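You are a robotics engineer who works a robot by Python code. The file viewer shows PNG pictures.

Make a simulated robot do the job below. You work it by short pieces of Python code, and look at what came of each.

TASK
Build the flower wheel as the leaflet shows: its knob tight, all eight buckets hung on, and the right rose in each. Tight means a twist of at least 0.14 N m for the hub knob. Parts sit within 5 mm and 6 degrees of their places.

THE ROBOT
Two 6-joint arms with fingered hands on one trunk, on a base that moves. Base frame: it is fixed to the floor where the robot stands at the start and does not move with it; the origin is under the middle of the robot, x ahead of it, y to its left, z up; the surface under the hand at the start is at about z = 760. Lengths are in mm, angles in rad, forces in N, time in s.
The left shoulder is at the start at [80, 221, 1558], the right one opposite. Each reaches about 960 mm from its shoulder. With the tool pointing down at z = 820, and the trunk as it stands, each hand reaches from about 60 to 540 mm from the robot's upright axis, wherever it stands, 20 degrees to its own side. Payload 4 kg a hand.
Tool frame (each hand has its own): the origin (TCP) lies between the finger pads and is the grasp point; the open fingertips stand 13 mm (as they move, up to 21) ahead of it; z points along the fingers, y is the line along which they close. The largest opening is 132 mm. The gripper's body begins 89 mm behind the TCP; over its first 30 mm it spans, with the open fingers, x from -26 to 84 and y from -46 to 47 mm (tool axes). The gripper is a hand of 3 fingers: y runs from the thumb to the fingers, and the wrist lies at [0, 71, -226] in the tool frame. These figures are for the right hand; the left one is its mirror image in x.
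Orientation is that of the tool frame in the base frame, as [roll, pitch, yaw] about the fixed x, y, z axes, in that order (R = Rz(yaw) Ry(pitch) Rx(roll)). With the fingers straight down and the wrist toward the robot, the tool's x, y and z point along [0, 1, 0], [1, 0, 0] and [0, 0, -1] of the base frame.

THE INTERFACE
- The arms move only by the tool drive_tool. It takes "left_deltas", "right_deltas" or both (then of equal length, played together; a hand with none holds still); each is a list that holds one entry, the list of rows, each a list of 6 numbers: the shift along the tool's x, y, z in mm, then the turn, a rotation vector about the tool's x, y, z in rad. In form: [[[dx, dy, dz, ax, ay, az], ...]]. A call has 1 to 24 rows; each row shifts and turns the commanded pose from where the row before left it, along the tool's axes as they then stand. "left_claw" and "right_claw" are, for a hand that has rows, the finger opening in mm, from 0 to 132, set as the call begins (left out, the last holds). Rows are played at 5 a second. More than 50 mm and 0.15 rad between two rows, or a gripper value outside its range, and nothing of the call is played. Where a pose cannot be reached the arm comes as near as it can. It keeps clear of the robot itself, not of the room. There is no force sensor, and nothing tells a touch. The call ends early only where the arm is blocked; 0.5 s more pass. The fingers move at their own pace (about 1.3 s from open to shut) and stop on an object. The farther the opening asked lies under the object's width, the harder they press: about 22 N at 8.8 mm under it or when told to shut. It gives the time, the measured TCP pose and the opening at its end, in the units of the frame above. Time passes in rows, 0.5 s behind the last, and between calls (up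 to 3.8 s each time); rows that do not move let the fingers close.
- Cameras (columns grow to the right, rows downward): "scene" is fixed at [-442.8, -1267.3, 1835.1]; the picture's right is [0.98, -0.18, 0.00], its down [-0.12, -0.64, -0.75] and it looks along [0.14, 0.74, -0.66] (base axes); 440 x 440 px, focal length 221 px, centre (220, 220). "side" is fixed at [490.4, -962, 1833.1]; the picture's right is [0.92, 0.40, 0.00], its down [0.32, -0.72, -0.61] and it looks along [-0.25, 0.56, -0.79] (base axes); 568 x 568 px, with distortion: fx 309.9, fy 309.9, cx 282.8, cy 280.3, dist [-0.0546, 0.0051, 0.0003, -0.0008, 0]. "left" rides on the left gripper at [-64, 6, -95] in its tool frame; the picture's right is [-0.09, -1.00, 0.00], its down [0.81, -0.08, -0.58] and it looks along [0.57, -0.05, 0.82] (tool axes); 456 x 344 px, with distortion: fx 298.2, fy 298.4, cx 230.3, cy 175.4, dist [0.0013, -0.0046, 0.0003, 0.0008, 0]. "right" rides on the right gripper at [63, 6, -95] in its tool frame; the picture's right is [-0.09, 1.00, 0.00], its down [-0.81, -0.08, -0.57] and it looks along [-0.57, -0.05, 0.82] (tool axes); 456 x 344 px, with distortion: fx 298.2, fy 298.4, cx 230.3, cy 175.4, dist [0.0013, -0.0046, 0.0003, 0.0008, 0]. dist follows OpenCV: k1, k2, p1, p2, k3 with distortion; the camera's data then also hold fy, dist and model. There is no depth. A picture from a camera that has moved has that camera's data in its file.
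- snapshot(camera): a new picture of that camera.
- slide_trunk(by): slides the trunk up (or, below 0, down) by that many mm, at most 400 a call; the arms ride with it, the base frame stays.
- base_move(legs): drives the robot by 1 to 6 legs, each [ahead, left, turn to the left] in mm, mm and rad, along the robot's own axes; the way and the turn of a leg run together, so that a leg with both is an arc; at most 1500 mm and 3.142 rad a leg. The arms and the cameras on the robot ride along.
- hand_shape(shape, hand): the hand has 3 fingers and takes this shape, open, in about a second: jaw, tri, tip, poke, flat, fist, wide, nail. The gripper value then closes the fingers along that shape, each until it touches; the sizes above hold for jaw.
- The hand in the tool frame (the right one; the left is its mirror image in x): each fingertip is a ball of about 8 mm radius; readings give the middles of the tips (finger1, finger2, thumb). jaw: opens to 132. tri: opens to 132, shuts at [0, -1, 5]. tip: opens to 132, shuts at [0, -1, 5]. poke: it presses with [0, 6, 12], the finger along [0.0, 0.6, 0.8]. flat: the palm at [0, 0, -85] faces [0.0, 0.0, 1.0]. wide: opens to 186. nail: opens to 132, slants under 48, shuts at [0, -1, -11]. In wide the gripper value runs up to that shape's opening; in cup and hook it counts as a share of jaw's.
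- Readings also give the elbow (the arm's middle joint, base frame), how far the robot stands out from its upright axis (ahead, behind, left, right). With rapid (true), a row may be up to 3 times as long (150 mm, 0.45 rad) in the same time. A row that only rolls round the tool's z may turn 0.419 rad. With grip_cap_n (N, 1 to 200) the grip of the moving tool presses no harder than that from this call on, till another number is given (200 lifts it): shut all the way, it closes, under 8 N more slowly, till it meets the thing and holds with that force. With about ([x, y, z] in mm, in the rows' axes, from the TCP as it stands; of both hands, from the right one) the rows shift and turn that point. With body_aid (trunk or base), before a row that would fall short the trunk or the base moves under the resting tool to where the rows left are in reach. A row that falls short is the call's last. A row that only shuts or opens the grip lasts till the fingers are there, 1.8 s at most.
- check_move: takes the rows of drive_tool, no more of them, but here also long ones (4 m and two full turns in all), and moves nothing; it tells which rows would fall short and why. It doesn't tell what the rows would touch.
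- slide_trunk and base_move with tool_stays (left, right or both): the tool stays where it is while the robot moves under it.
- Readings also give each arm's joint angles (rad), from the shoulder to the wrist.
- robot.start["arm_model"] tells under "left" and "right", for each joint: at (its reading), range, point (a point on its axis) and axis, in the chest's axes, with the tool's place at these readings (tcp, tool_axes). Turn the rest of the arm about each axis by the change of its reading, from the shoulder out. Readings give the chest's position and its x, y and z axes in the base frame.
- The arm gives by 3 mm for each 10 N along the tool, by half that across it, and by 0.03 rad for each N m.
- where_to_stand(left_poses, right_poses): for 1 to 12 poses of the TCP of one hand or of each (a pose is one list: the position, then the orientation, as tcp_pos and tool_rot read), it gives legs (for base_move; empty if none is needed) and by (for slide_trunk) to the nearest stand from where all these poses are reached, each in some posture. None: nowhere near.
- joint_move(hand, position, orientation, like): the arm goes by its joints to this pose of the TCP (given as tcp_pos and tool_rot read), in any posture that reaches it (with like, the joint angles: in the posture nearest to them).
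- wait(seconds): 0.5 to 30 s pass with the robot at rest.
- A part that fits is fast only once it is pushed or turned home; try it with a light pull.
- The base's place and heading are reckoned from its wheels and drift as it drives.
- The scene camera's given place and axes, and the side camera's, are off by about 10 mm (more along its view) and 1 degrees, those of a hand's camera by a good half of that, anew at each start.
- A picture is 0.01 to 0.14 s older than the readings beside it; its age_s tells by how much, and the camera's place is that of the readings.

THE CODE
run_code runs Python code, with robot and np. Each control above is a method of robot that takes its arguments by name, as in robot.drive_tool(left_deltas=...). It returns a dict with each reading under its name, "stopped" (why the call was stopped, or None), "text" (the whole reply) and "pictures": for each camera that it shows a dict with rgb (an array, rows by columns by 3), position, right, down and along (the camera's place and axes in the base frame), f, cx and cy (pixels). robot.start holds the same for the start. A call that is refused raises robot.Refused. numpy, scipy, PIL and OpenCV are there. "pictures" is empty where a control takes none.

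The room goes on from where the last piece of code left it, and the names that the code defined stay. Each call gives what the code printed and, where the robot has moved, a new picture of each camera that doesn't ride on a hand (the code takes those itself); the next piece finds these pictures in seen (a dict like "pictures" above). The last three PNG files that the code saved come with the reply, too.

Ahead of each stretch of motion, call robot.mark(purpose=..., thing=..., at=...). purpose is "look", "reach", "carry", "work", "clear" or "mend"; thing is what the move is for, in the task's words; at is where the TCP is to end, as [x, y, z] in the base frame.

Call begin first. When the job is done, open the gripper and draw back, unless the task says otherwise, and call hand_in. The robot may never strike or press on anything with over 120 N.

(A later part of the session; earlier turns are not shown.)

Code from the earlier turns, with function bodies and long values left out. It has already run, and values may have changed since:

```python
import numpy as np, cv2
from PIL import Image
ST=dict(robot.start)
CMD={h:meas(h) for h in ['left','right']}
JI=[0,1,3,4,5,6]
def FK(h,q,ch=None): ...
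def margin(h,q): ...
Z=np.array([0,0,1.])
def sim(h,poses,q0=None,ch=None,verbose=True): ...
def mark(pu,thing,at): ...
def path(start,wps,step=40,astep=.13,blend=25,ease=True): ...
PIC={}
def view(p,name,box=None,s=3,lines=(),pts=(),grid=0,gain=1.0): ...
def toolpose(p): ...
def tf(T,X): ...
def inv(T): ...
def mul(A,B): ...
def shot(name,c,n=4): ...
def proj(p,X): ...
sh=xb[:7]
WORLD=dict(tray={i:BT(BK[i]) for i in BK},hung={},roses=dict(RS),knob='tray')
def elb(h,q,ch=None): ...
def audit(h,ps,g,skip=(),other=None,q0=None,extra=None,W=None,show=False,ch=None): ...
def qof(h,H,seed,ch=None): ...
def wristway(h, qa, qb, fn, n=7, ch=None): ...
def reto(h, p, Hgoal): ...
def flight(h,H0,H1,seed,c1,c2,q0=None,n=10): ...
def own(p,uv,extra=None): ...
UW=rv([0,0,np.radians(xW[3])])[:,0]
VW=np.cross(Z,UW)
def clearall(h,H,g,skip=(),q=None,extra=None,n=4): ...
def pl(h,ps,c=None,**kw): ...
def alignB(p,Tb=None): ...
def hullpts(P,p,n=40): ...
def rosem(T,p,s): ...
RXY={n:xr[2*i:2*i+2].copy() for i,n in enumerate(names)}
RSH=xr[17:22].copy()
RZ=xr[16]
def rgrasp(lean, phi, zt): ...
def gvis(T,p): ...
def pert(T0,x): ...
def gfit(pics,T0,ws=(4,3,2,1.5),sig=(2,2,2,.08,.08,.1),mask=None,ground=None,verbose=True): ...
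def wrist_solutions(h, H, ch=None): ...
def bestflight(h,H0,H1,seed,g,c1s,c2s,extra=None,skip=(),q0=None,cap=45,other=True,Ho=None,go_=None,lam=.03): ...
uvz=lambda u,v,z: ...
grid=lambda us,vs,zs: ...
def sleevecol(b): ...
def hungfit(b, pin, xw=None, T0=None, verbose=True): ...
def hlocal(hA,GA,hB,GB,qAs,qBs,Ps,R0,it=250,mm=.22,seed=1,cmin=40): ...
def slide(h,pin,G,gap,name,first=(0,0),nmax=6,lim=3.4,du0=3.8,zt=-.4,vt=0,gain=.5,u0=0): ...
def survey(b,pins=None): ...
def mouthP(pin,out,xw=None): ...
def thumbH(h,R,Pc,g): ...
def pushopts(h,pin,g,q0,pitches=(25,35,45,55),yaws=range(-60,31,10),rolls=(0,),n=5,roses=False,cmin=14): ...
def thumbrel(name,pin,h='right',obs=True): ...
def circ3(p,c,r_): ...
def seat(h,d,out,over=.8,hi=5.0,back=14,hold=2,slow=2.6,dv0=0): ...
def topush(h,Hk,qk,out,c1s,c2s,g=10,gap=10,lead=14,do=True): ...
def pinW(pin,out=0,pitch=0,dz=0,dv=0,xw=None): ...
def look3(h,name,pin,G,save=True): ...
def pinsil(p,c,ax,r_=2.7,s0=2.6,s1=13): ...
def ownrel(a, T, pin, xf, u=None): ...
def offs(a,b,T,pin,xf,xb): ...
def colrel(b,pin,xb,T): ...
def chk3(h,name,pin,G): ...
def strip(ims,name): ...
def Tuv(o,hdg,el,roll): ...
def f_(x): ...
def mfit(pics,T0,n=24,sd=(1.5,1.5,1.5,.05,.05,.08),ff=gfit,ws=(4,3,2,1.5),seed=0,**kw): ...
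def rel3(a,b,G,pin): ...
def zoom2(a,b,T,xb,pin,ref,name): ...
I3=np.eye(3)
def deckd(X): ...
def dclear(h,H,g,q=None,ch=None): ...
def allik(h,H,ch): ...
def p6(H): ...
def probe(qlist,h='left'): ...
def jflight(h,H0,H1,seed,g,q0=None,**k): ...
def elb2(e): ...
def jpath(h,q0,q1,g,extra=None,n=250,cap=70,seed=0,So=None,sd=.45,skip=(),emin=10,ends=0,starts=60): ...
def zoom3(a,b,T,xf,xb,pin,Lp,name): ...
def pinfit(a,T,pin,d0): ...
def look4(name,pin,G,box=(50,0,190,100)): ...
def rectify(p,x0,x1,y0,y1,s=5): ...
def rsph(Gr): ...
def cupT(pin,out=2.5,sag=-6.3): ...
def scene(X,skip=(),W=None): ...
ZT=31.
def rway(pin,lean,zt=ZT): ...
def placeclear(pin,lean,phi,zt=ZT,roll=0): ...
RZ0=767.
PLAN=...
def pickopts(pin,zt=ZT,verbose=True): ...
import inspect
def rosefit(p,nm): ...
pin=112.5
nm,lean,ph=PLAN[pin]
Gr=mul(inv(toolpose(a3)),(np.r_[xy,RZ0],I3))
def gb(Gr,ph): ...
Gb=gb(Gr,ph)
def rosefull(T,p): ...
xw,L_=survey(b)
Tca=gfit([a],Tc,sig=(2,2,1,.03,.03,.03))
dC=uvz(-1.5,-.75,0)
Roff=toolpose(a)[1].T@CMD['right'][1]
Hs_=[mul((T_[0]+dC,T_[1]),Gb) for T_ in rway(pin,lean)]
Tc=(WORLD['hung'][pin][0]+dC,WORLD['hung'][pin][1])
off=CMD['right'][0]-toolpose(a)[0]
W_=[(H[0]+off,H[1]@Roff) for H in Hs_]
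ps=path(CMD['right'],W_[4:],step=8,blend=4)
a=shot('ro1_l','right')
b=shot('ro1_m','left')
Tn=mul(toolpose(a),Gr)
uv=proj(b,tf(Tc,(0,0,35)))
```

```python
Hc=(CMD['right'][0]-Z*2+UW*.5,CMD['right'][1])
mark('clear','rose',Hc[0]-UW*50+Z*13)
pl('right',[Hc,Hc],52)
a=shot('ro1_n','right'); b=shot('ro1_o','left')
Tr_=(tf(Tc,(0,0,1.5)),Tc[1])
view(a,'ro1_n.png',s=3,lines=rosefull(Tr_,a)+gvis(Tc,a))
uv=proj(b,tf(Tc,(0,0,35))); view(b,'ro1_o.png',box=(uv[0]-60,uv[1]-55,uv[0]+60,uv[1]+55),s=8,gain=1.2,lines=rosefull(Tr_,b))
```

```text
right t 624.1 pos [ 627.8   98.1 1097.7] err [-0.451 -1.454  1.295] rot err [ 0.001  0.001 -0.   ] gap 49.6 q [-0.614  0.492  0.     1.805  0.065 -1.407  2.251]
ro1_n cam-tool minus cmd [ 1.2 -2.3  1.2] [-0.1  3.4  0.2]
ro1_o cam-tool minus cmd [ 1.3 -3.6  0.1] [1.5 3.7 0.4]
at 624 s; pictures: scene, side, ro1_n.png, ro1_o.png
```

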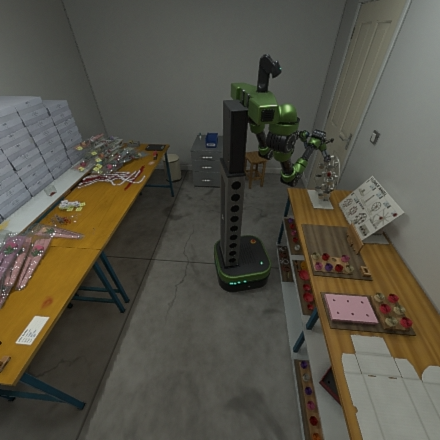

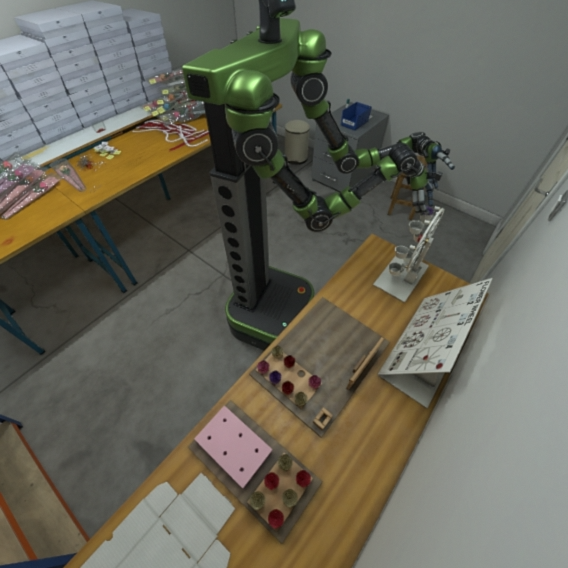

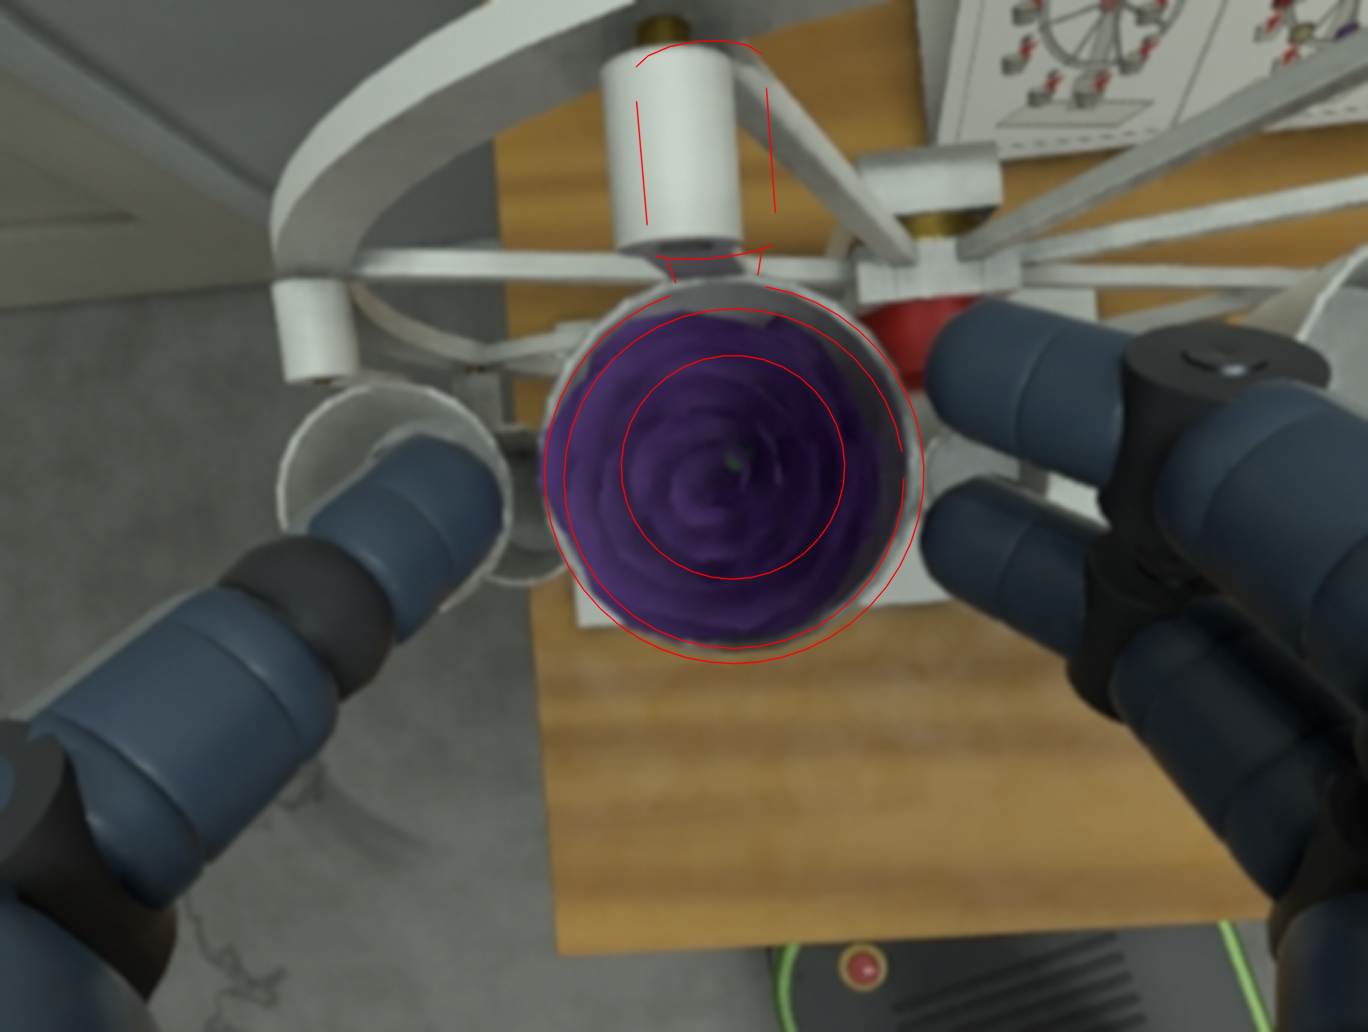

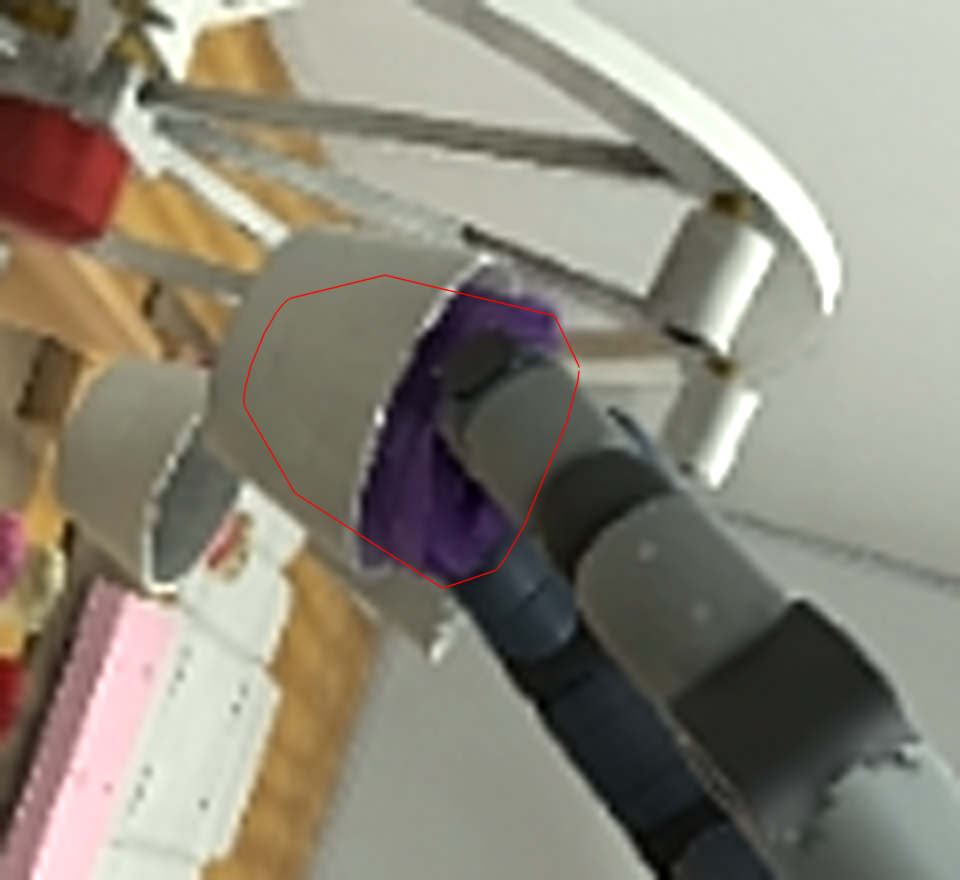

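```python
def enh(p,c,r=72,s=5):
    im=p['rgb'].astype(np.float32); x0,y0=int(c[0]-r),int(c[1]-r); cr=im[y0:y0+2*r,x0:x0+2*r]
    g=cr.mean(2); lo=cv2.GaussianBlur(g,(0,0),6); d=(g-lo)/(lo+8); o=np.clip(128+d*600,0,255).astype(np.uint8)
    return cv2.resize(o,None,fx=s,fy=s,interpolation=cv2.INTER_CUBIC)
a=shot('ro1_p','right',n=12)
ims=[enh(PIC[k],(240,158)) for k in ('ro1_c','ro1_l')]; Image.fromarray(np.hstack(ims)).save('ro1_q.png')
Image.fromarray(np.hstack([enh(a,(240,158)),enh(PIC['ro1_e'],(240,158))])).save('ro1_r.png')
```

```text
ro1_p cam-tool minus cmd [ 1.2 -2.3  1.2] [-0.1  3.4  0.2]
at 624 s; pictures: ro1_q.png, ro1_r.png
```

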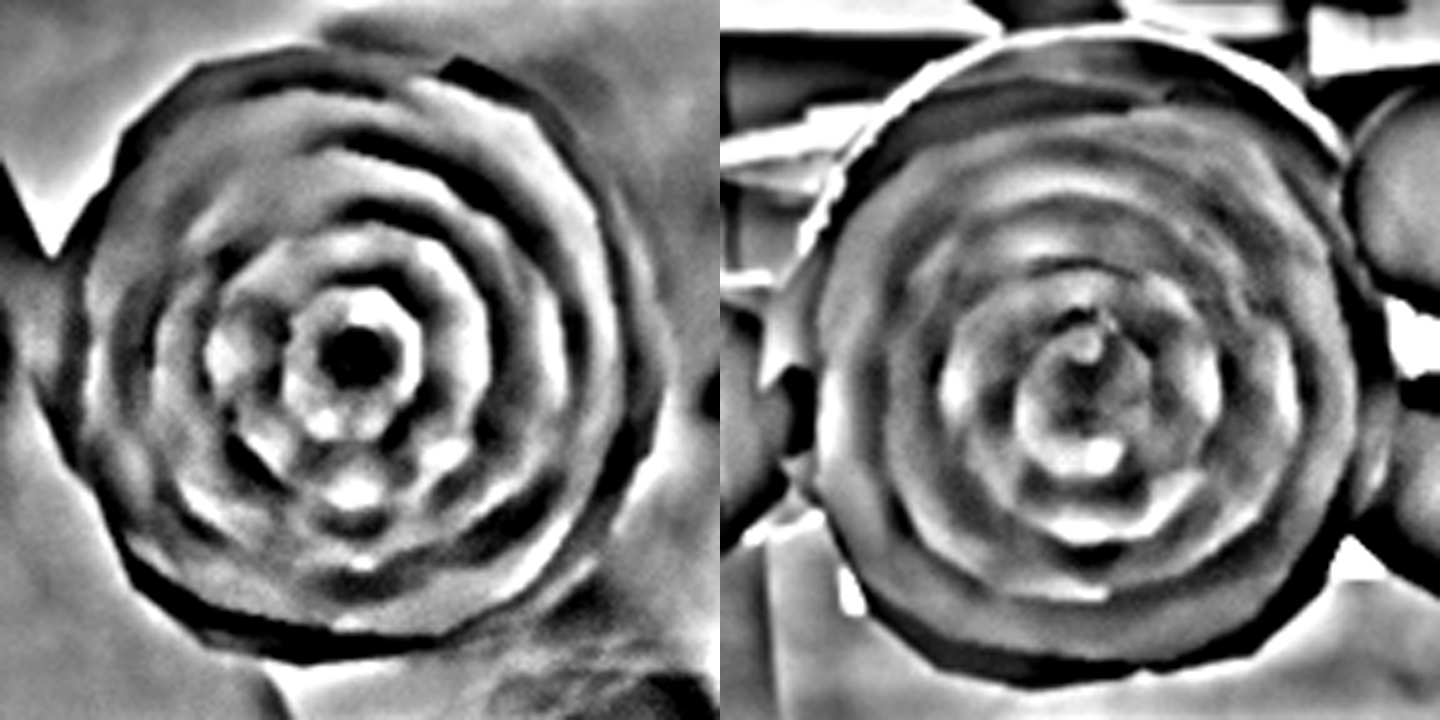

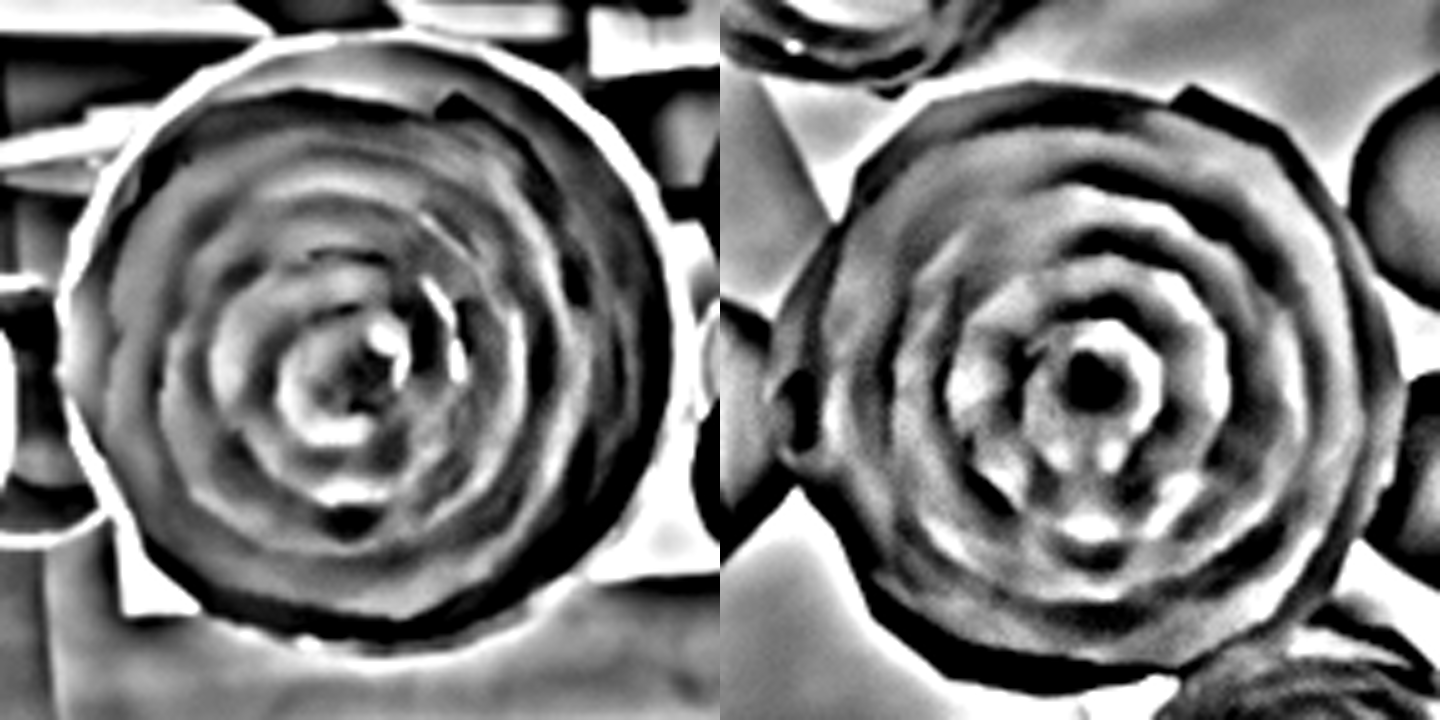

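```python
WORLD['in'].append(112.5)
RXY['red1']=RXY['red1']+np.array([-.4,.9]); RXY['cream1']=RXY['cream1']+np.array([-1.2,1.0])
def exitway(H): return [(H[0]-H[1][:,2]*8-UW*8,H[1]),(H[0]-H[1][:,2]*12-UW*25,H[1]),(H[0]-H[1][:,2]*15-UW*50,H[1])]
def torose(pin,prev,hsel=None,g=58):
    hdg,qg,Hg,qf=pickopts(pin); nm,lean,ph=PLAN[pin]
    if hsel is not None:
        hdg=hsel; Hg=mul((np.r_[RXY[nm],RZ0],I3),rgrasp(lean,hdg,ZT)); qg=qof('right',Hg,qg)
    Ha=(Hg[0]-Hg[1][:,2]*55,Hg[1]); ex_=exitway(CMD['right']); q1=qof('right',ex_[-1],ST['right_joint angles'])
    c1,c2=bestflight('right',ex_[-1],Ha,qg,g,grid([-40,-100],[-40,-120,-200],[0,50,-50]),grid([0,-60,60],[60,150,250],[60,140]),q0=q1)
    w=flight('right',ex_[-1],Ha,qg,c1,c2,q0=q1)
    p1=path(CMD['right'],ex_,step=18,blend=8,ease=False); p2=path(ex_[-1],w,step=45,astep=.14)
    ps=p1+p2; audit('right',p1,52,skip=('h%g'%prev,'r%g'%prev)); audit('right',p2,g,q0=q1)
    return ps,hdg,Hg,len(p1)
pin=67.5; nm,lean,ph=PLAN[pin]
ps,hdg,Hg,n1=torose(pin,112.5)
Q=audit('right',ps[:6],52,show=True)
```

```text
cream1 3.25 (-60, 10.6) [ 1.23 -0.3   1.89  0.8  -1.33  1.11] -> [-0.46  0.34  2.06  0.19 -1.52  2.15]
cream1 3.47 (-50, 9.0) [ 1.28 -0.25  1.85  0.83 -1.51  0.96] -> [-0.46  0.34  2.06  0.19 -1.52  2.15]
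cream1 3.72 (-70, 4.2) [ 1.16 -0.33  1.92  0.74 -1.16  1.29] -> [-0.46  0.34  2.06  0.19 -1.52  2.15]
[(array([-40., -40.,  50.]), array([60., 60., 60.]), np.float64(47.5), 750, np.float64(0.0)), (array([ -40., -120.,   50.]), array([ 60., 150.,  60.]), np.float64(47.5), 748, np.float64(-0.01))]
right n 4 ikerr 0.000 margin 0.53 step 0.04 clear 37 wheel @0 hands 144 elbow 140 q [-0.71  0.44  1.94 -0.01 -1.48  2.32]
right n 18 ikerr 0.000 margin 0.01 step 0.16 clear 36 cream1 @17 hands 180 elbow -46 q [ 1.25 -0.37  2.08  0.79 -1.43  1.19]
0 [ 615.  103. 1103.] [-0.63  0.48  1.83  0.05 -1.42  2.27] 12 r112.5 144 161
1 [ 601.  107. 1106.] [-0.66  0.47  1.87  0.03 -1.44  2.29] 19 r112.5 147 154
2 [ 586.  111. 1107.] [-0.68  0.45  1.9   0.01 -1.46  2.3 ] 28 r112.5 152 147
3 [ 572.  115. 1109.] [-0.71  0.44  1.94 -0.01 -1.48  2.32] 40 r112.5 158 140
4 [ 560.  100. 1113.] [-0.69  0.37  2.04  0.04 -1.47  2.25] 51 h112.5 181 131
5 [ 539.   64. 1111.] [-0.64  0.24  2.2   0.12 -1.47  2.14] 48 h67.5 226 116
right n 6 ikerr 0.000 margin 0.37 step 0.16 clear 12 r112.5 @0 hands 144 elbow 116 q [-0.64  0.24  2.2   0.12 -1.47  2.14]
at 624 s; pictures: none, as the robot has not moved
```

```python
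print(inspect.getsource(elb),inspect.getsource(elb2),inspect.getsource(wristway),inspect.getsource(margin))
Q,E=sim('right',ps,None,None,verbose=False)
for H,q in zip(ps,Q): print(H[0].round(),q[JI].round(2),round(elb('right',q)),round(elb2(FK('right',q)[2][3])),FK('right',q)[2][3].round())
```

```text
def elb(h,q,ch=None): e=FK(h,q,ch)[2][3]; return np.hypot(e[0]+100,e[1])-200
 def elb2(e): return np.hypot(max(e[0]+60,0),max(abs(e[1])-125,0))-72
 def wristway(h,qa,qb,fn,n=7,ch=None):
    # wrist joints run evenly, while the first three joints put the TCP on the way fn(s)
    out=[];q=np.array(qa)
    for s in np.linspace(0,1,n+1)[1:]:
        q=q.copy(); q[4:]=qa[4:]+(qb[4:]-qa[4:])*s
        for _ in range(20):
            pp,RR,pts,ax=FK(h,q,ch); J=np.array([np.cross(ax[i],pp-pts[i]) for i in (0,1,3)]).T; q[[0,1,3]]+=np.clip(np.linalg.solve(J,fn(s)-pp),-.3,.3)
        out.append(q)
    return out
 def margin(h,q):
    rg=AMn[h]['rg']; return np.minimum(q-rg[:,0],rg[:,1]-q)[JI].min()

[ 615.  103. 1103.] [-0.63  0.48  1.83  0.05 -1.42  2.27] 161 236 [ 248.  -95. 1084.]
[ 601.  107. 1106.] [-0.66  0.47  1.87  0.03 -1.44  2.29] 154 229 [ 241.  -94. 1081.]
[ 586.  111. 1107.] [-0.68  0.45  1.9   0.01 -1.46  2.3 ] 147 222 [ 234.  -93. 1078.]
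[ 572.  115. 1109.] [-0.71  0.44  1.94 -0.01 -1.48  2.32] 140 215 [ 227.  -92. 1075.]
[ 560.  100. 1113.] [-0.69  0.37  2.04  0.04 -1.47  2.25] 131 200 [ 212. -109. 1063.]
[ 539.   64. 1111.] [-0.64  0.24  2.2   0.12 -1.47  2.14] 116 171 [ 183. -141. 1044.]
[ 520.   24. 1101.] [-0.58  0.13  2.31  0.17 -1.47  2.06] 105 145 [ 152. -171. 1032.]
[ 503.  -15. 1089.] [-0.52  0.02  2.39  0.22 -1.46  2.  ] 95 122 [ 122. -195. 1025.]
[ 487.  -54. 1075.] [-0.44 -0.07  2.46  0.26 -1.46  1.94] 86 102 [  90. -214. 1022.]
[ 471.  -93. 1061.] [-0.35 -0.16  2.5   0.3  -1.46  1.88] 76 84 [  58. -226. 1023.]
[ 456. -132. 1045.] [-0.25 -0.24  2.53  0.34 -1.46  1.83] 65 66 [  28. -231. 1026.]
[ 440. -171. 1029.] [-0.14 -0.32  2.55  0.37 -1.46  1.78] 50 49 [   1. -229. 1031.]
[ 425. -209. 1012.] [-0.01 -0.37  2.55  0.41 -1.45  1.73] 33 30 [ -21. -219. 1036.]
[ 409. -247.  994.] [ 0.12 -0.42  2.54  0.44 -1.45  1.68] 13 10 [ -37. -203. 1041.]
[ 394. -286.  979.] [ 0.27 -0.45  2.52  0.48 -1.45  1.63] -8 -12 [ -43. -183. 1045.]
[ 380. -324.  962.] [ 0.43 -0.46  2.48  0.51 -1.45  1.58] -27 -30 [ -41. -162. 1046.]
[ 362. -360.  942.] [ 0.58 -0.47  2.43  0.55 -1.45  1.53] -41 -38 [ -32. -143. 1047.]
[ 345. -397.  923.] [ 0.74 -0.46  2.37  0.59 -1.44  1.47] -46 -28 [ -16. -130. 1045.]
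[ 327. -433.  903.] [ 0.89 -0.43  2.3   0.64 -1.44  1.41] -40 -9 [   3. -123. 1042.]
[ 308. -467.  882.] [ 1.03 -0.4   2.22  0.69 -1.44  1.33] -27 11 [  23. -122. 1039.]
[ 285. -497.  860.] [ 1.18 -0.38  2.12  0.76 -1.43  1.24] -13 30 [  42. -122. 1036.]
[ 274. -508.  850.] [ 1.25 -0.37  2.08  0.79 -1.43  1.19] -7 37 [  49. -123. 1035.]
at 624 s; pictures: none, as the robot has not moved
```

```python
src=inspect.getsource(bestflight).replace('def bestflight','def bestflight2').replace("res.append((min(sc,cap)-lam*ln-200*max(0,.1-mm),c1,c2,round(sc,1),round(ln),round(mm,2)))","el=min(elb2(FK(h,q)[2][3]) for q in qs); res.append((min(sc,cap)-lam*ln-200*max(0,.1-mm)-1.5*max(0,22-el),c1,c2,round(sc,1),round(ln),round(mm,2),round(el)))")
exec(src)
GW=grid([-40,-100],[-60,-150,-250],[0,50,-50]); GT=grid([0,70,140,220],[40,120,220],[40,110])
def torose(pin,prev,hsel=None,g=58,gw=None,ex_=None):
    hdg,qg,Hg,qf=pickopts(pin); nm,lean,ph=PLAN[pin]
    if hsel is not None:
        hdg=hsel; Hg=mul((np.r_[RXY[nm],RZ0],I3),rgrasp(lean,hdg,ZT)); qg=qof('right',Hg,qg)
    Ha=(Hg[0]-Hg[1][:,2]*55,Hg[1]); ex_=ex_ or exitway(CMD['right']); q1=qof('right',ex_[-1],ST['right_joint angles'])
    c1,c2=bestflight2('right',ex_[-1],Ha,qg,g,gw or GW,GT,q0=q1,cap=40)
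    w=flight('right',ex_[-1],Ha,qg,c1,c2,q0=q1)
    p1=path(CMD['right'],ex_,step=18,blend=8,ease=False); p2=path(ex_[-1],w,step=45,astep=.14)
    ps=p1+p2; audit('right',p1,52,skip=('h%g'%prev,'r%g'%prev)); Q=audit('right',p2,g,q0=q1); print('elb2',round(min(elb2(FK('right',q)[2][3]) for q in Q)))
    return ps,hdg,Hg,len(p1)
ps,hdg,Hg,n1=torose(pin,112.5,-50)
```

```text
cream1 3.25 (-60, 10.6) [ 1.23 -0.3   1.89  0.8  -1.33  1.11] -> [-0.46  0.34  2.06  0.19 -1.52  2.15]
cream1 3.47 (-50, 9.0) [ 1.28 -0.25  1.85  0.83 -1.51  0.96] -> [-0.46  0.34  2.06  0.19 -1.52  2.15]
cream1 3.72 (-70, 4.2) [ 1.16 -0.33  1.92  0.74 -1.16  1.29] -> [-0.46  0.34  2.06  0.19 -1.52  2.15]
[(array([-100., -150.,    0.]), array([220., 220.,  40.]), np.float64(40.1), 768, np.float64(0.15), 25), (array([-100.,  -60.,    0.]), array([220., 220.,  40.]), np.float64(40.1), 769, np.float64(0.15), 22)]
right n 4 ikerr 0.000 margin 0.53 step 0.04 clear 37 wheel @0 hands 144 elbow 140 q [-0.71  0.44  1.94 -0.01 -1.48  2.32]
right n 19 ikerr 0.000 margin 0.16 step 0.15 clear 29 cream1 @17 hands 185 elbow 7 q [ 1.32 -0.32  2.04  0.84 -1.62  1.03]
elb2 24
at 624 s; pictures: none, as the robot has not moved
```

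```python
def goto_rose(ps,n1,Hg,tag,g=58):
    mark('clear','rose',ps[n1-1][0]); pl('right',ps[:n1],52,quiet=True)
    mark('reach','rose',Hg[0]); pl('right',ps[n1:],g)
    a=shot(tag+'_a','right'); b=shot(tag+'_b','left'); return a,b
a,b=goto_rose(ps,n1,Hg,'ro2')
xw,L_=survey(b)
xy=rosefit(a,nm)
view(a,'ro2_a.png',s=2,lines=rosem((np.r_[xy,RZ],I3),a,RSH))
view(b,'ro2_b.png',s=5,box=(70,100,340,260),gain=1.2)
```

```text
right t 629.9 pos [ 263.8 -509.7  851.7] err [-6.369  0.961  1.66 ] rot err [ 0.003 -0.    -0.   ] gap 57.0 q [ 1.34  -0.328  0.     2.063  0.84  -1.642  1.018]
ro2_a cam-tool minus cmd [-5.9  0.3  0.7] [ 2.9 -0.2  4. ]
ro2_b cam-tool minus cmd [ 0.3 -3.5  0.9] [ 2.   1.4 -0.6]
wheel [-0.75 -0.51  0.32 -0.09  0.19 -0.66]
112.5 out 3.4 sag -8.2 swing -1.5 yaw -0.7 dz 0.6 sd [0.25 0.38 0.69 1.22 0.23] 99
67.5 out 1.8 sag -9.2 swing 1.1 yaw 0.0 dz 1.4 sd [0.33 0.5  0.75 1.37 0.27] 84
337.5 out 2.4 sag -4.9 swing 3.1 yaw -0.5 dz 0.2 sd [0.39 0.63 0.81 1.27 0.41] 92
292.5 out 2.8 sag -6.9 swing -0.8 yaw 0.8 dz 0.8 sd [0.4  0.65 0.66 1.06 0.42] 98
22.5 out 2.0 sag -6.4 swing -1.6 yaw -0.6 dz 0.1 sd [0.61 0.67 0.69 1.4  0.5 ] 63
247.5 out 1.4 sag -6.2 swing 0.6 yaw -0.4 dz 0.2 sd [0.47 0.74 0.91 1.19 0.45] 47
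202.5 out 2.1 sag -8.0 swing -2.4 yaw 1.9 dz 0.4 sd [0.23 0.38 0.46 0.69 0.36] 112
157.5 out 0.3 sag -4.9 swing 0.3 yaw -0.1 dz 0.1 sd [0.26 0.39 0.45 0.92 0.3 ] 103
cream1 shift [0.3 2.4] dr -0.6 [0.13 0.12 0.09] 36
at 630 s; pictures: scene, side, ro2_a.png, ro2_b.png
```

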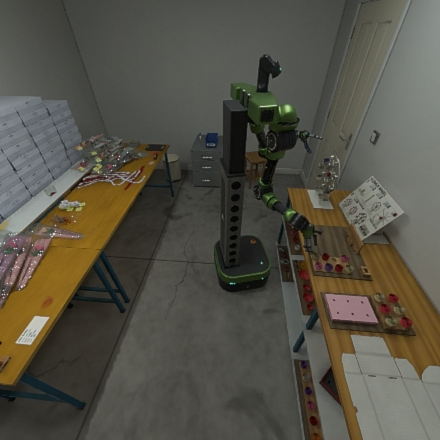

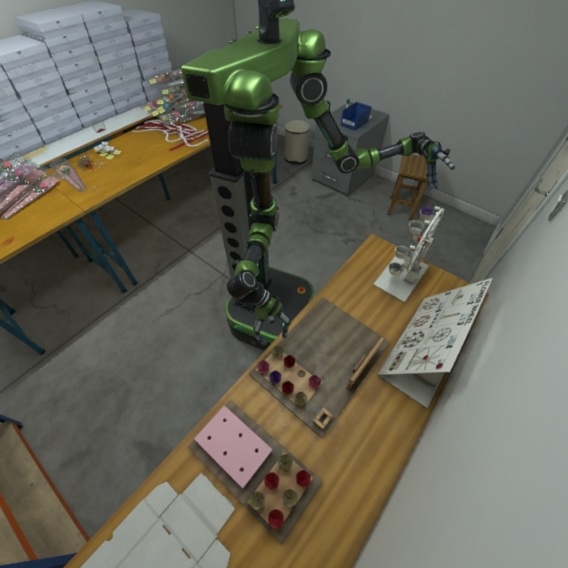

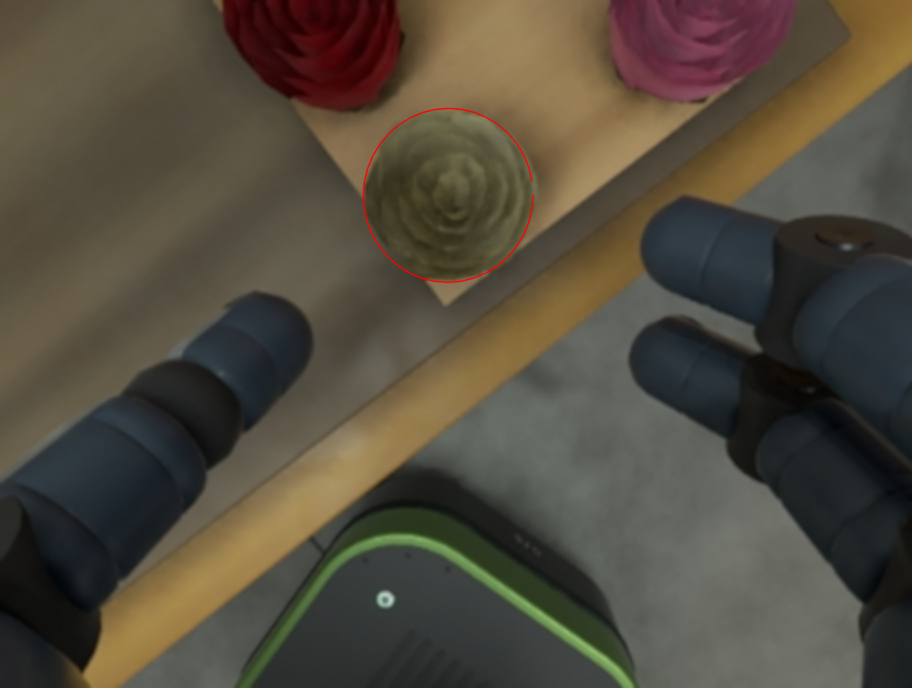

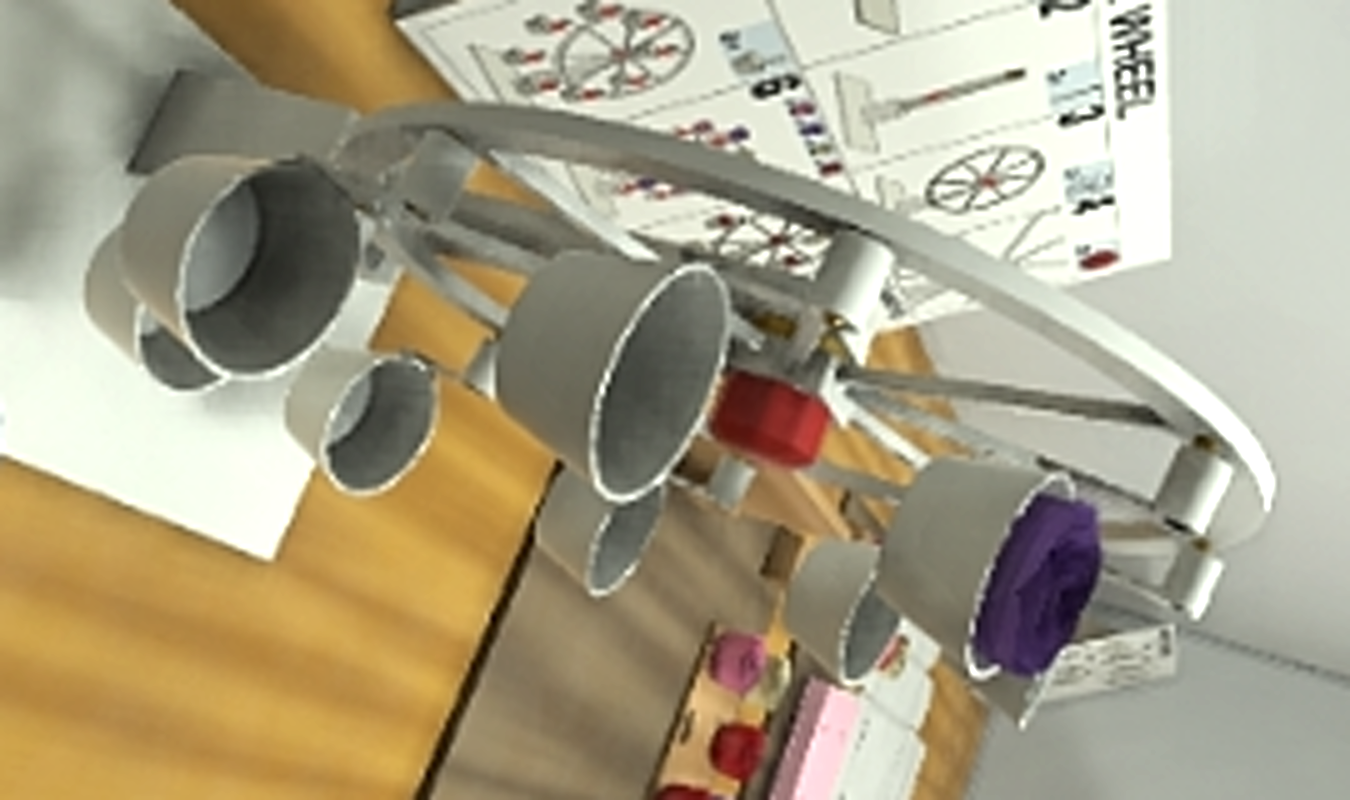

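```python
def pickrose(a,pin,hdg,xy,tag,g=58,zt=ZT):
    nm,lean,ph=PLAN[pin]; Hg=mul((np.r_[xy,RZ0],I3),rgrasp(lean,hdg,zt))
    c=min(clearall('right',(Hg[0]-Hg[1][:,2]*d,Hg[1]),g,skip=(nm,),n=1)[0][1] for d in (0,15,30)); print('clear',c); assert c>2
    pl('right',path(CMD['right'],[reto('right',a,Hg)],step=22),g,quiet=True)
    a2=shot(tag+'_c','right'); xy2=rosefit(a2,nm); e=Hg[0]+np.r_[xy2-xy,0]-toolpose(a2)[0]; print('left to go',e.round(1)); assert np.linalg.norm(e)<6
    pl('right',[(CMD['right'][0]+e*.6,CMD['right'][1])]*5,0,grip_cap_n=5)
    a3=shot(tag+'_d','right'); xy3=rosefit(a3,nm); Gr=mul(inv(toolpose(a3)),(np.r_[xy3,RZ0],I3)); print('rose in tool',Gr[0].round(1),'plan',inv(rgrasp(lean,hdg,zt))[0].round(1))
    view(a3,tag+'_d.png',s=2,lines=rosem((np.r_[xy3,RZ],I3),a3,RSH)); return Gr,a3
Gr,a3=pickrose(a,pin,hdg,xy,'ro2')
```

```text
clear 10.6
ro2_c cam-tool minus cmd [-3.1  0.3  1.5] [ 5.2  0.4 -1.9]
cream1 shift [-0.   1.5] dr -0.6 [0.11 0.11 0.08] 32
left to go [-3.2 -0.8 -0.8]
right t 633.4 pos [ 289.3 -530.2  799.7] err [-2.379 -0.647 -1.036] rot err [ 0.007  0.    -0.003] gap 38.2 q [ 1.272 -0.26   0.     1.862  0.833 -1.497  0.972]
ro2_d cam-tool minus cmd [-2.3 -1.7  0. ] [ 4.9  0.8 -1.6]
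cream1 shift [0.1 0.2] dr -0.6 [0.14 0.1  0.08] 25
rose in tool [-15.8   2.3  29.8] plan [-15.    1.   31.6]
at 633 s; pictures: scene, side, ro2_d.png
```

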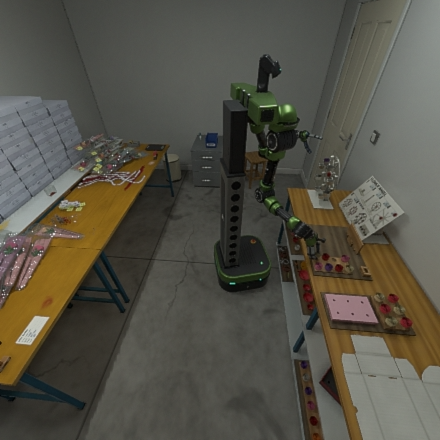

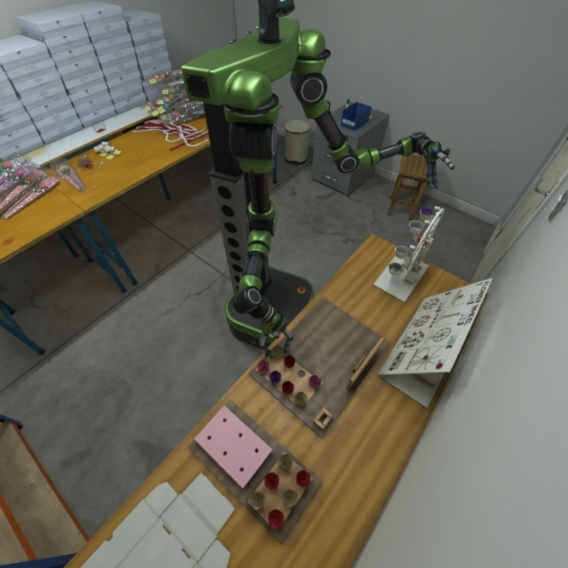

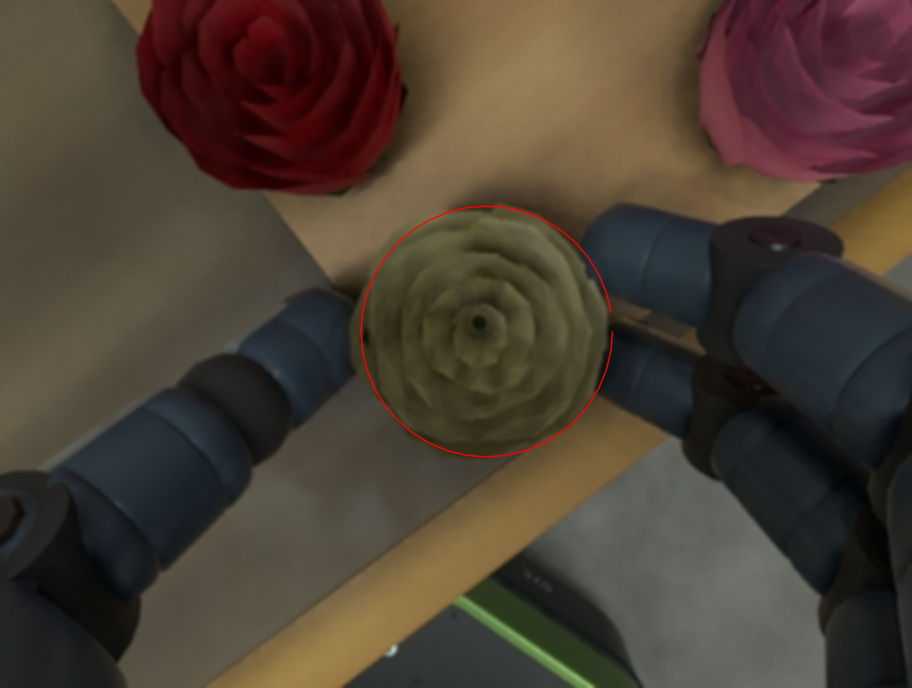

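```python
def carryplan(pin,Gr,gw=None,gt=None):
    nm,lean,ph=PLAN[pin]; WORLD['roses'].pop(nm,None)
    Gb=gb(Gr,ph); Hs_=[mul(T_,Gb) for T_ in rway(pin,lean)]
    qf=[q for q in wrist_solutions('right',Hs_[0]) if q[5]<0][0]
    Hl=(CMD['right'][0]+Z*45,CMD['right'][1]); q1=qof('right',Hl,ST['right_joint angles'])
    c1,c2=bestflight2('right',Hl,Hs_[0],qf,37,gt or GT,gw or GW,extra=rsph(Gr),q0=q1,cap=40)
    w=flight('right',Hl,Hs_[0],qf,c1,c2,q0=q1)
    p1=[(CMD['right'][0]+Z*d,CMD['right'][1]) for d in (8,24,45)]; p2=path(Hl,w,step=45,astep=.14)
    Q=audit('right',p2,37,extra=rsph(Gr),q0=q1); print('elb2',round(min(elb2(FK('right',q)[2][3]) for q in Q)))
    return p1+p2,Gb,Hs_
ps,Gb,Hs_=carryplan(pin,Gr)
```

```text
[(array([140., 220.,  40.]), array([ -40., -150.,  -50.]), np.float64(42.2), 673, np.float64(0.13), 27), (array([140., 220.,  40.]), array([-40., -60.,   0.]), np.float64(42.5), 673, np.float64(0.12), 23)]
right n 16 ikerr 0.000 margin 0.13 step 0.15 clear 24 red1 @0 hands 259 elbow 16 q [-0.59  0.28  2.23  0.08 -1.62  2.25]
elb2 27
at 633 s; pictures: none, as the robot has not moved
```

```python
def carry(ps,Hs_,pin,Gr,tag):
    mark('carry','rose',Hs_[-1][0]); pl('right',ps)
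    a=shot(tag+'_f','right'); b=shot(tag+'_g','left'); Tn=mul(toolpose(a),Gr); T0=WORLD['hung'][pin]
    rm=np.zeros((344,456),np.uint8); cv2.fillPoly(rm,[np.round(proj(a,rosefull(Tn,a)[0])).astype(np.int32)],1); rm=cv2.dilate(rm,np.ones((9,9),np.uint8))>0
    Tca=gfit([a],T0,sig=(2,2,1,.04,.04,.03),ws=(6,4,3,2,1.5),mask=lambda p,uv:own(p,uv,rm)); dC=tf(Tca,(0,0,29))-tf(T0,(0,0,29)); print('cup rim by right cam',(dC@np.c_[UW,VW,Z]).round(1))
    view(a,tag+'_f.png',s=2.5,lines=rosefull(Tn,a)+gvis(Tca,a))
    uv=proj(b,(tf(Tn,(0,0,20))+tf(T0,(0,0,30)))/2); view(b,tag+'_g.png',box=(uv[0]-90,uv[1]-80,uv[0]+90,uv[1]+80),s=5,gain=1.2,lines=rosefull(Tn,b)+gvis(T0,b))
    return a,b,dC
a,b,dC=carry(ps,Hs_,pin,Gr,'ro2')
```

```text
right t 637.8 pos [ 531.5   22.7 1119.9] err [0.975 0.862 0.6  ] rot err [-0.001  0.005 -0.005] gap 38.1 q [-0.604  0.284  0.     2.243  0.07  -1.637  2.26 ]
ro2_f cam-tool minus cmd [ 0.7  0.3 -0.4] [-0.6  5.8 -2.5]
ro2_g cam-tool minus cmd [ 0.1 -3.3  0.9] [ 1.9  1.1 -0.6]
fit [-0.932  4.273  1.38   0.054 -0.03  -0.   ] 
 sd [0.293 0.106 0.672 0.007 0.007 0.03 ] [('ro2_f', 43, 0.36)]
cup rim by right cam [-2.4  3.3  1.3]
at 638 s; pictures: scene, side, ro2_f.png, ro2_g.png
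```

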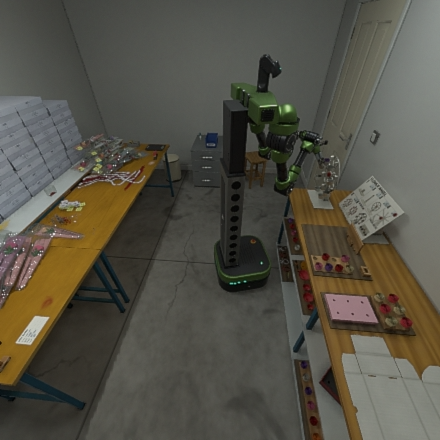

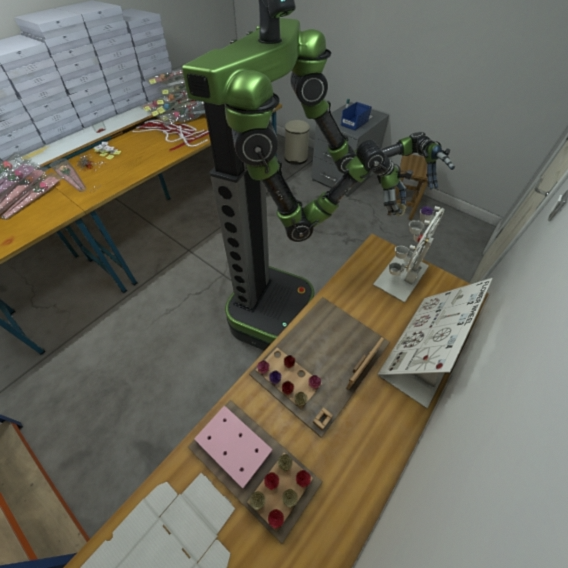

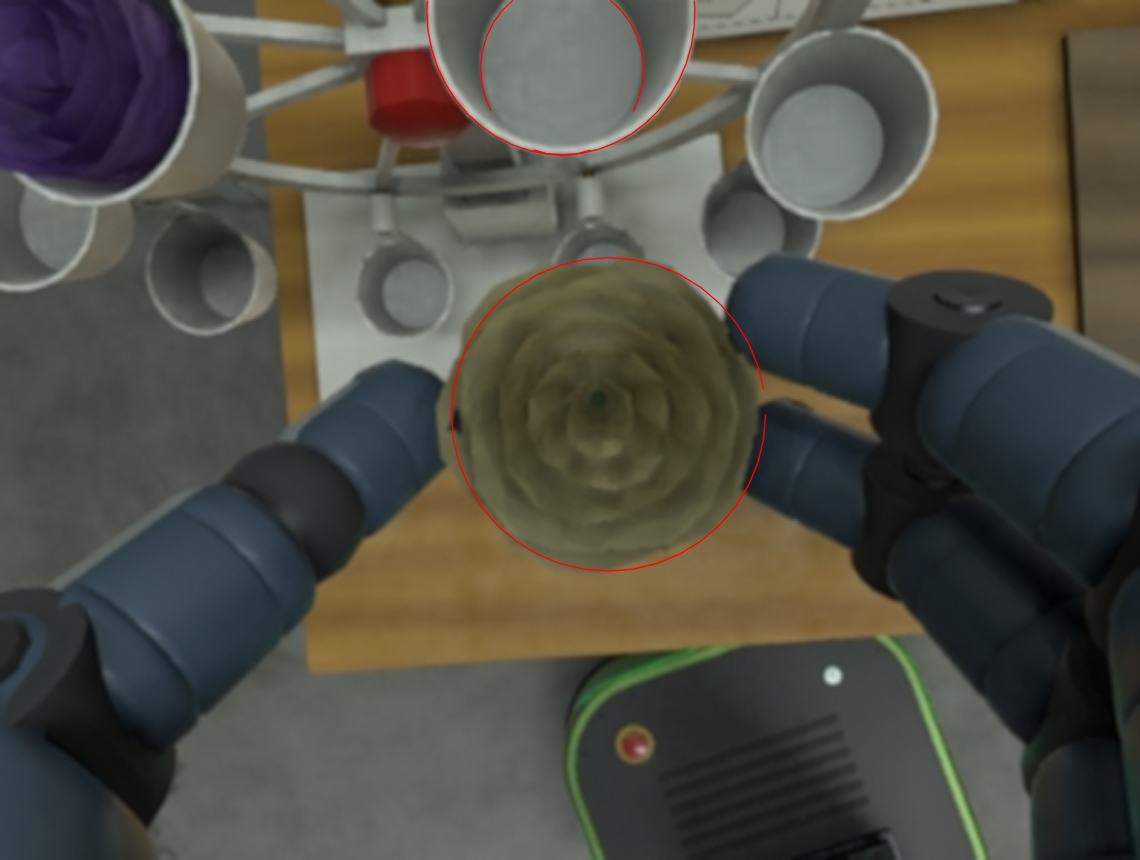

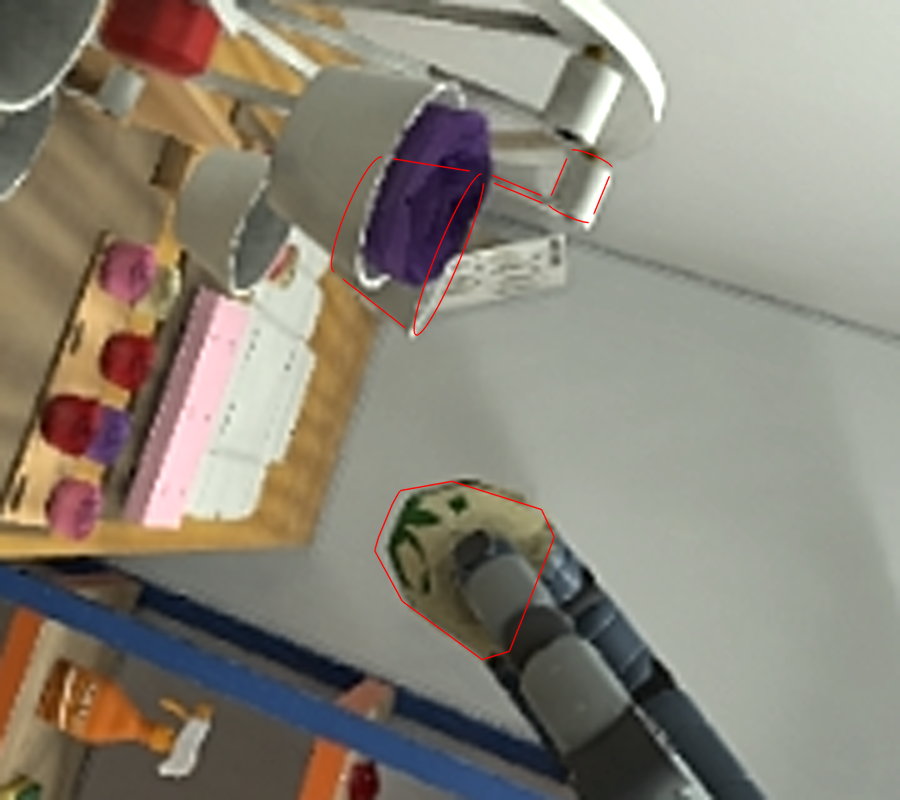

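```python
def putin(a,Hs_,pin,Gr,dC,tag,upto=None):
    d=np.r_[dC[:2],0]; off=CMD['right'][0]-toolpose(a)[0]; Roff=toolpose(a)[1].T@CMD['right'][1]
    W_=[(H[0]+d+off,H[1]@Roff) for H in Hs_][:upto]
    ps=path(CMD['right'],W_[1:4],step=17,blend=8,ease=False)+(path(W_[3],W_[4:],step=8,blend=4) if len(W_)>4 else [])
    audit('right',[(p_-off-d,R_) for p_,R_ in ps],37,extra=rsph(Gr),skip=('h%g'%pin,))
    pl('right',ps); return lookin(pin,Gr,d,tag+'_l')
def lookin(pin,Gr,d,tag,free=False):
    a=shot(tag,'right'); b=shot(tag+'b','left'); T0=WORLD['hung'][pin]; Tc=(T0[0]+d,T0[1])
    Tn=(tf(Tc,(0,0,1.5)),Tc[1]) if free else mul(toolpose(a),Gr)
    if not free: print('rose in cup frame',tf(inv(Tc),Tn[0]).round(1))
    view(a,tag+'.png',s=3,box=(90,0,390,260),lines=rosefull(Tn,a)+gvis(Tc,a))
    uv=proj(b,tf(Tc,(0,0,35))); view(b,tag+'b.png',box=(uv[0]-55,uv[1]-50,uv[0]+55,uv[1]+50),s=7,gain=1.2,lines=[] if free else rosefull(Tn,b))
    return a,b,Tc
a,b,Tc=putin(a,Hs_,pin,Gr,dC,'ro2')
```

```text
right n 8 ikerr 0.000 margin 0.37 step 0.05 clear 10 wheel @6 hands 245 elbow 135 q [-0.46  0.34  2.05  0.19 -1.5   2.14]
right t 640.3 pos [ 603.6    4.5 1099.7] err [ 1.711 -0.4    0.984] rot err [ 0.006  0.001 -0.006] gap 38.1 q [-0.469  0.342  0.     2.058  0.175 -1.51   2.161]
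ro2_l cam-tool minus cmd [ 2.5 -0.1  0.1] [ 4.7  1.8 -5.3]
ro2_lb cam-tool minus cmd [ 0.4 -2.7  0.7] [ 0.1  0.8 -0.3]
rose in cup frame [ 0.5  0.3 14.1]
at 640 s; pictures: scene, side, ro2_l.png, ro2_lb.png
```

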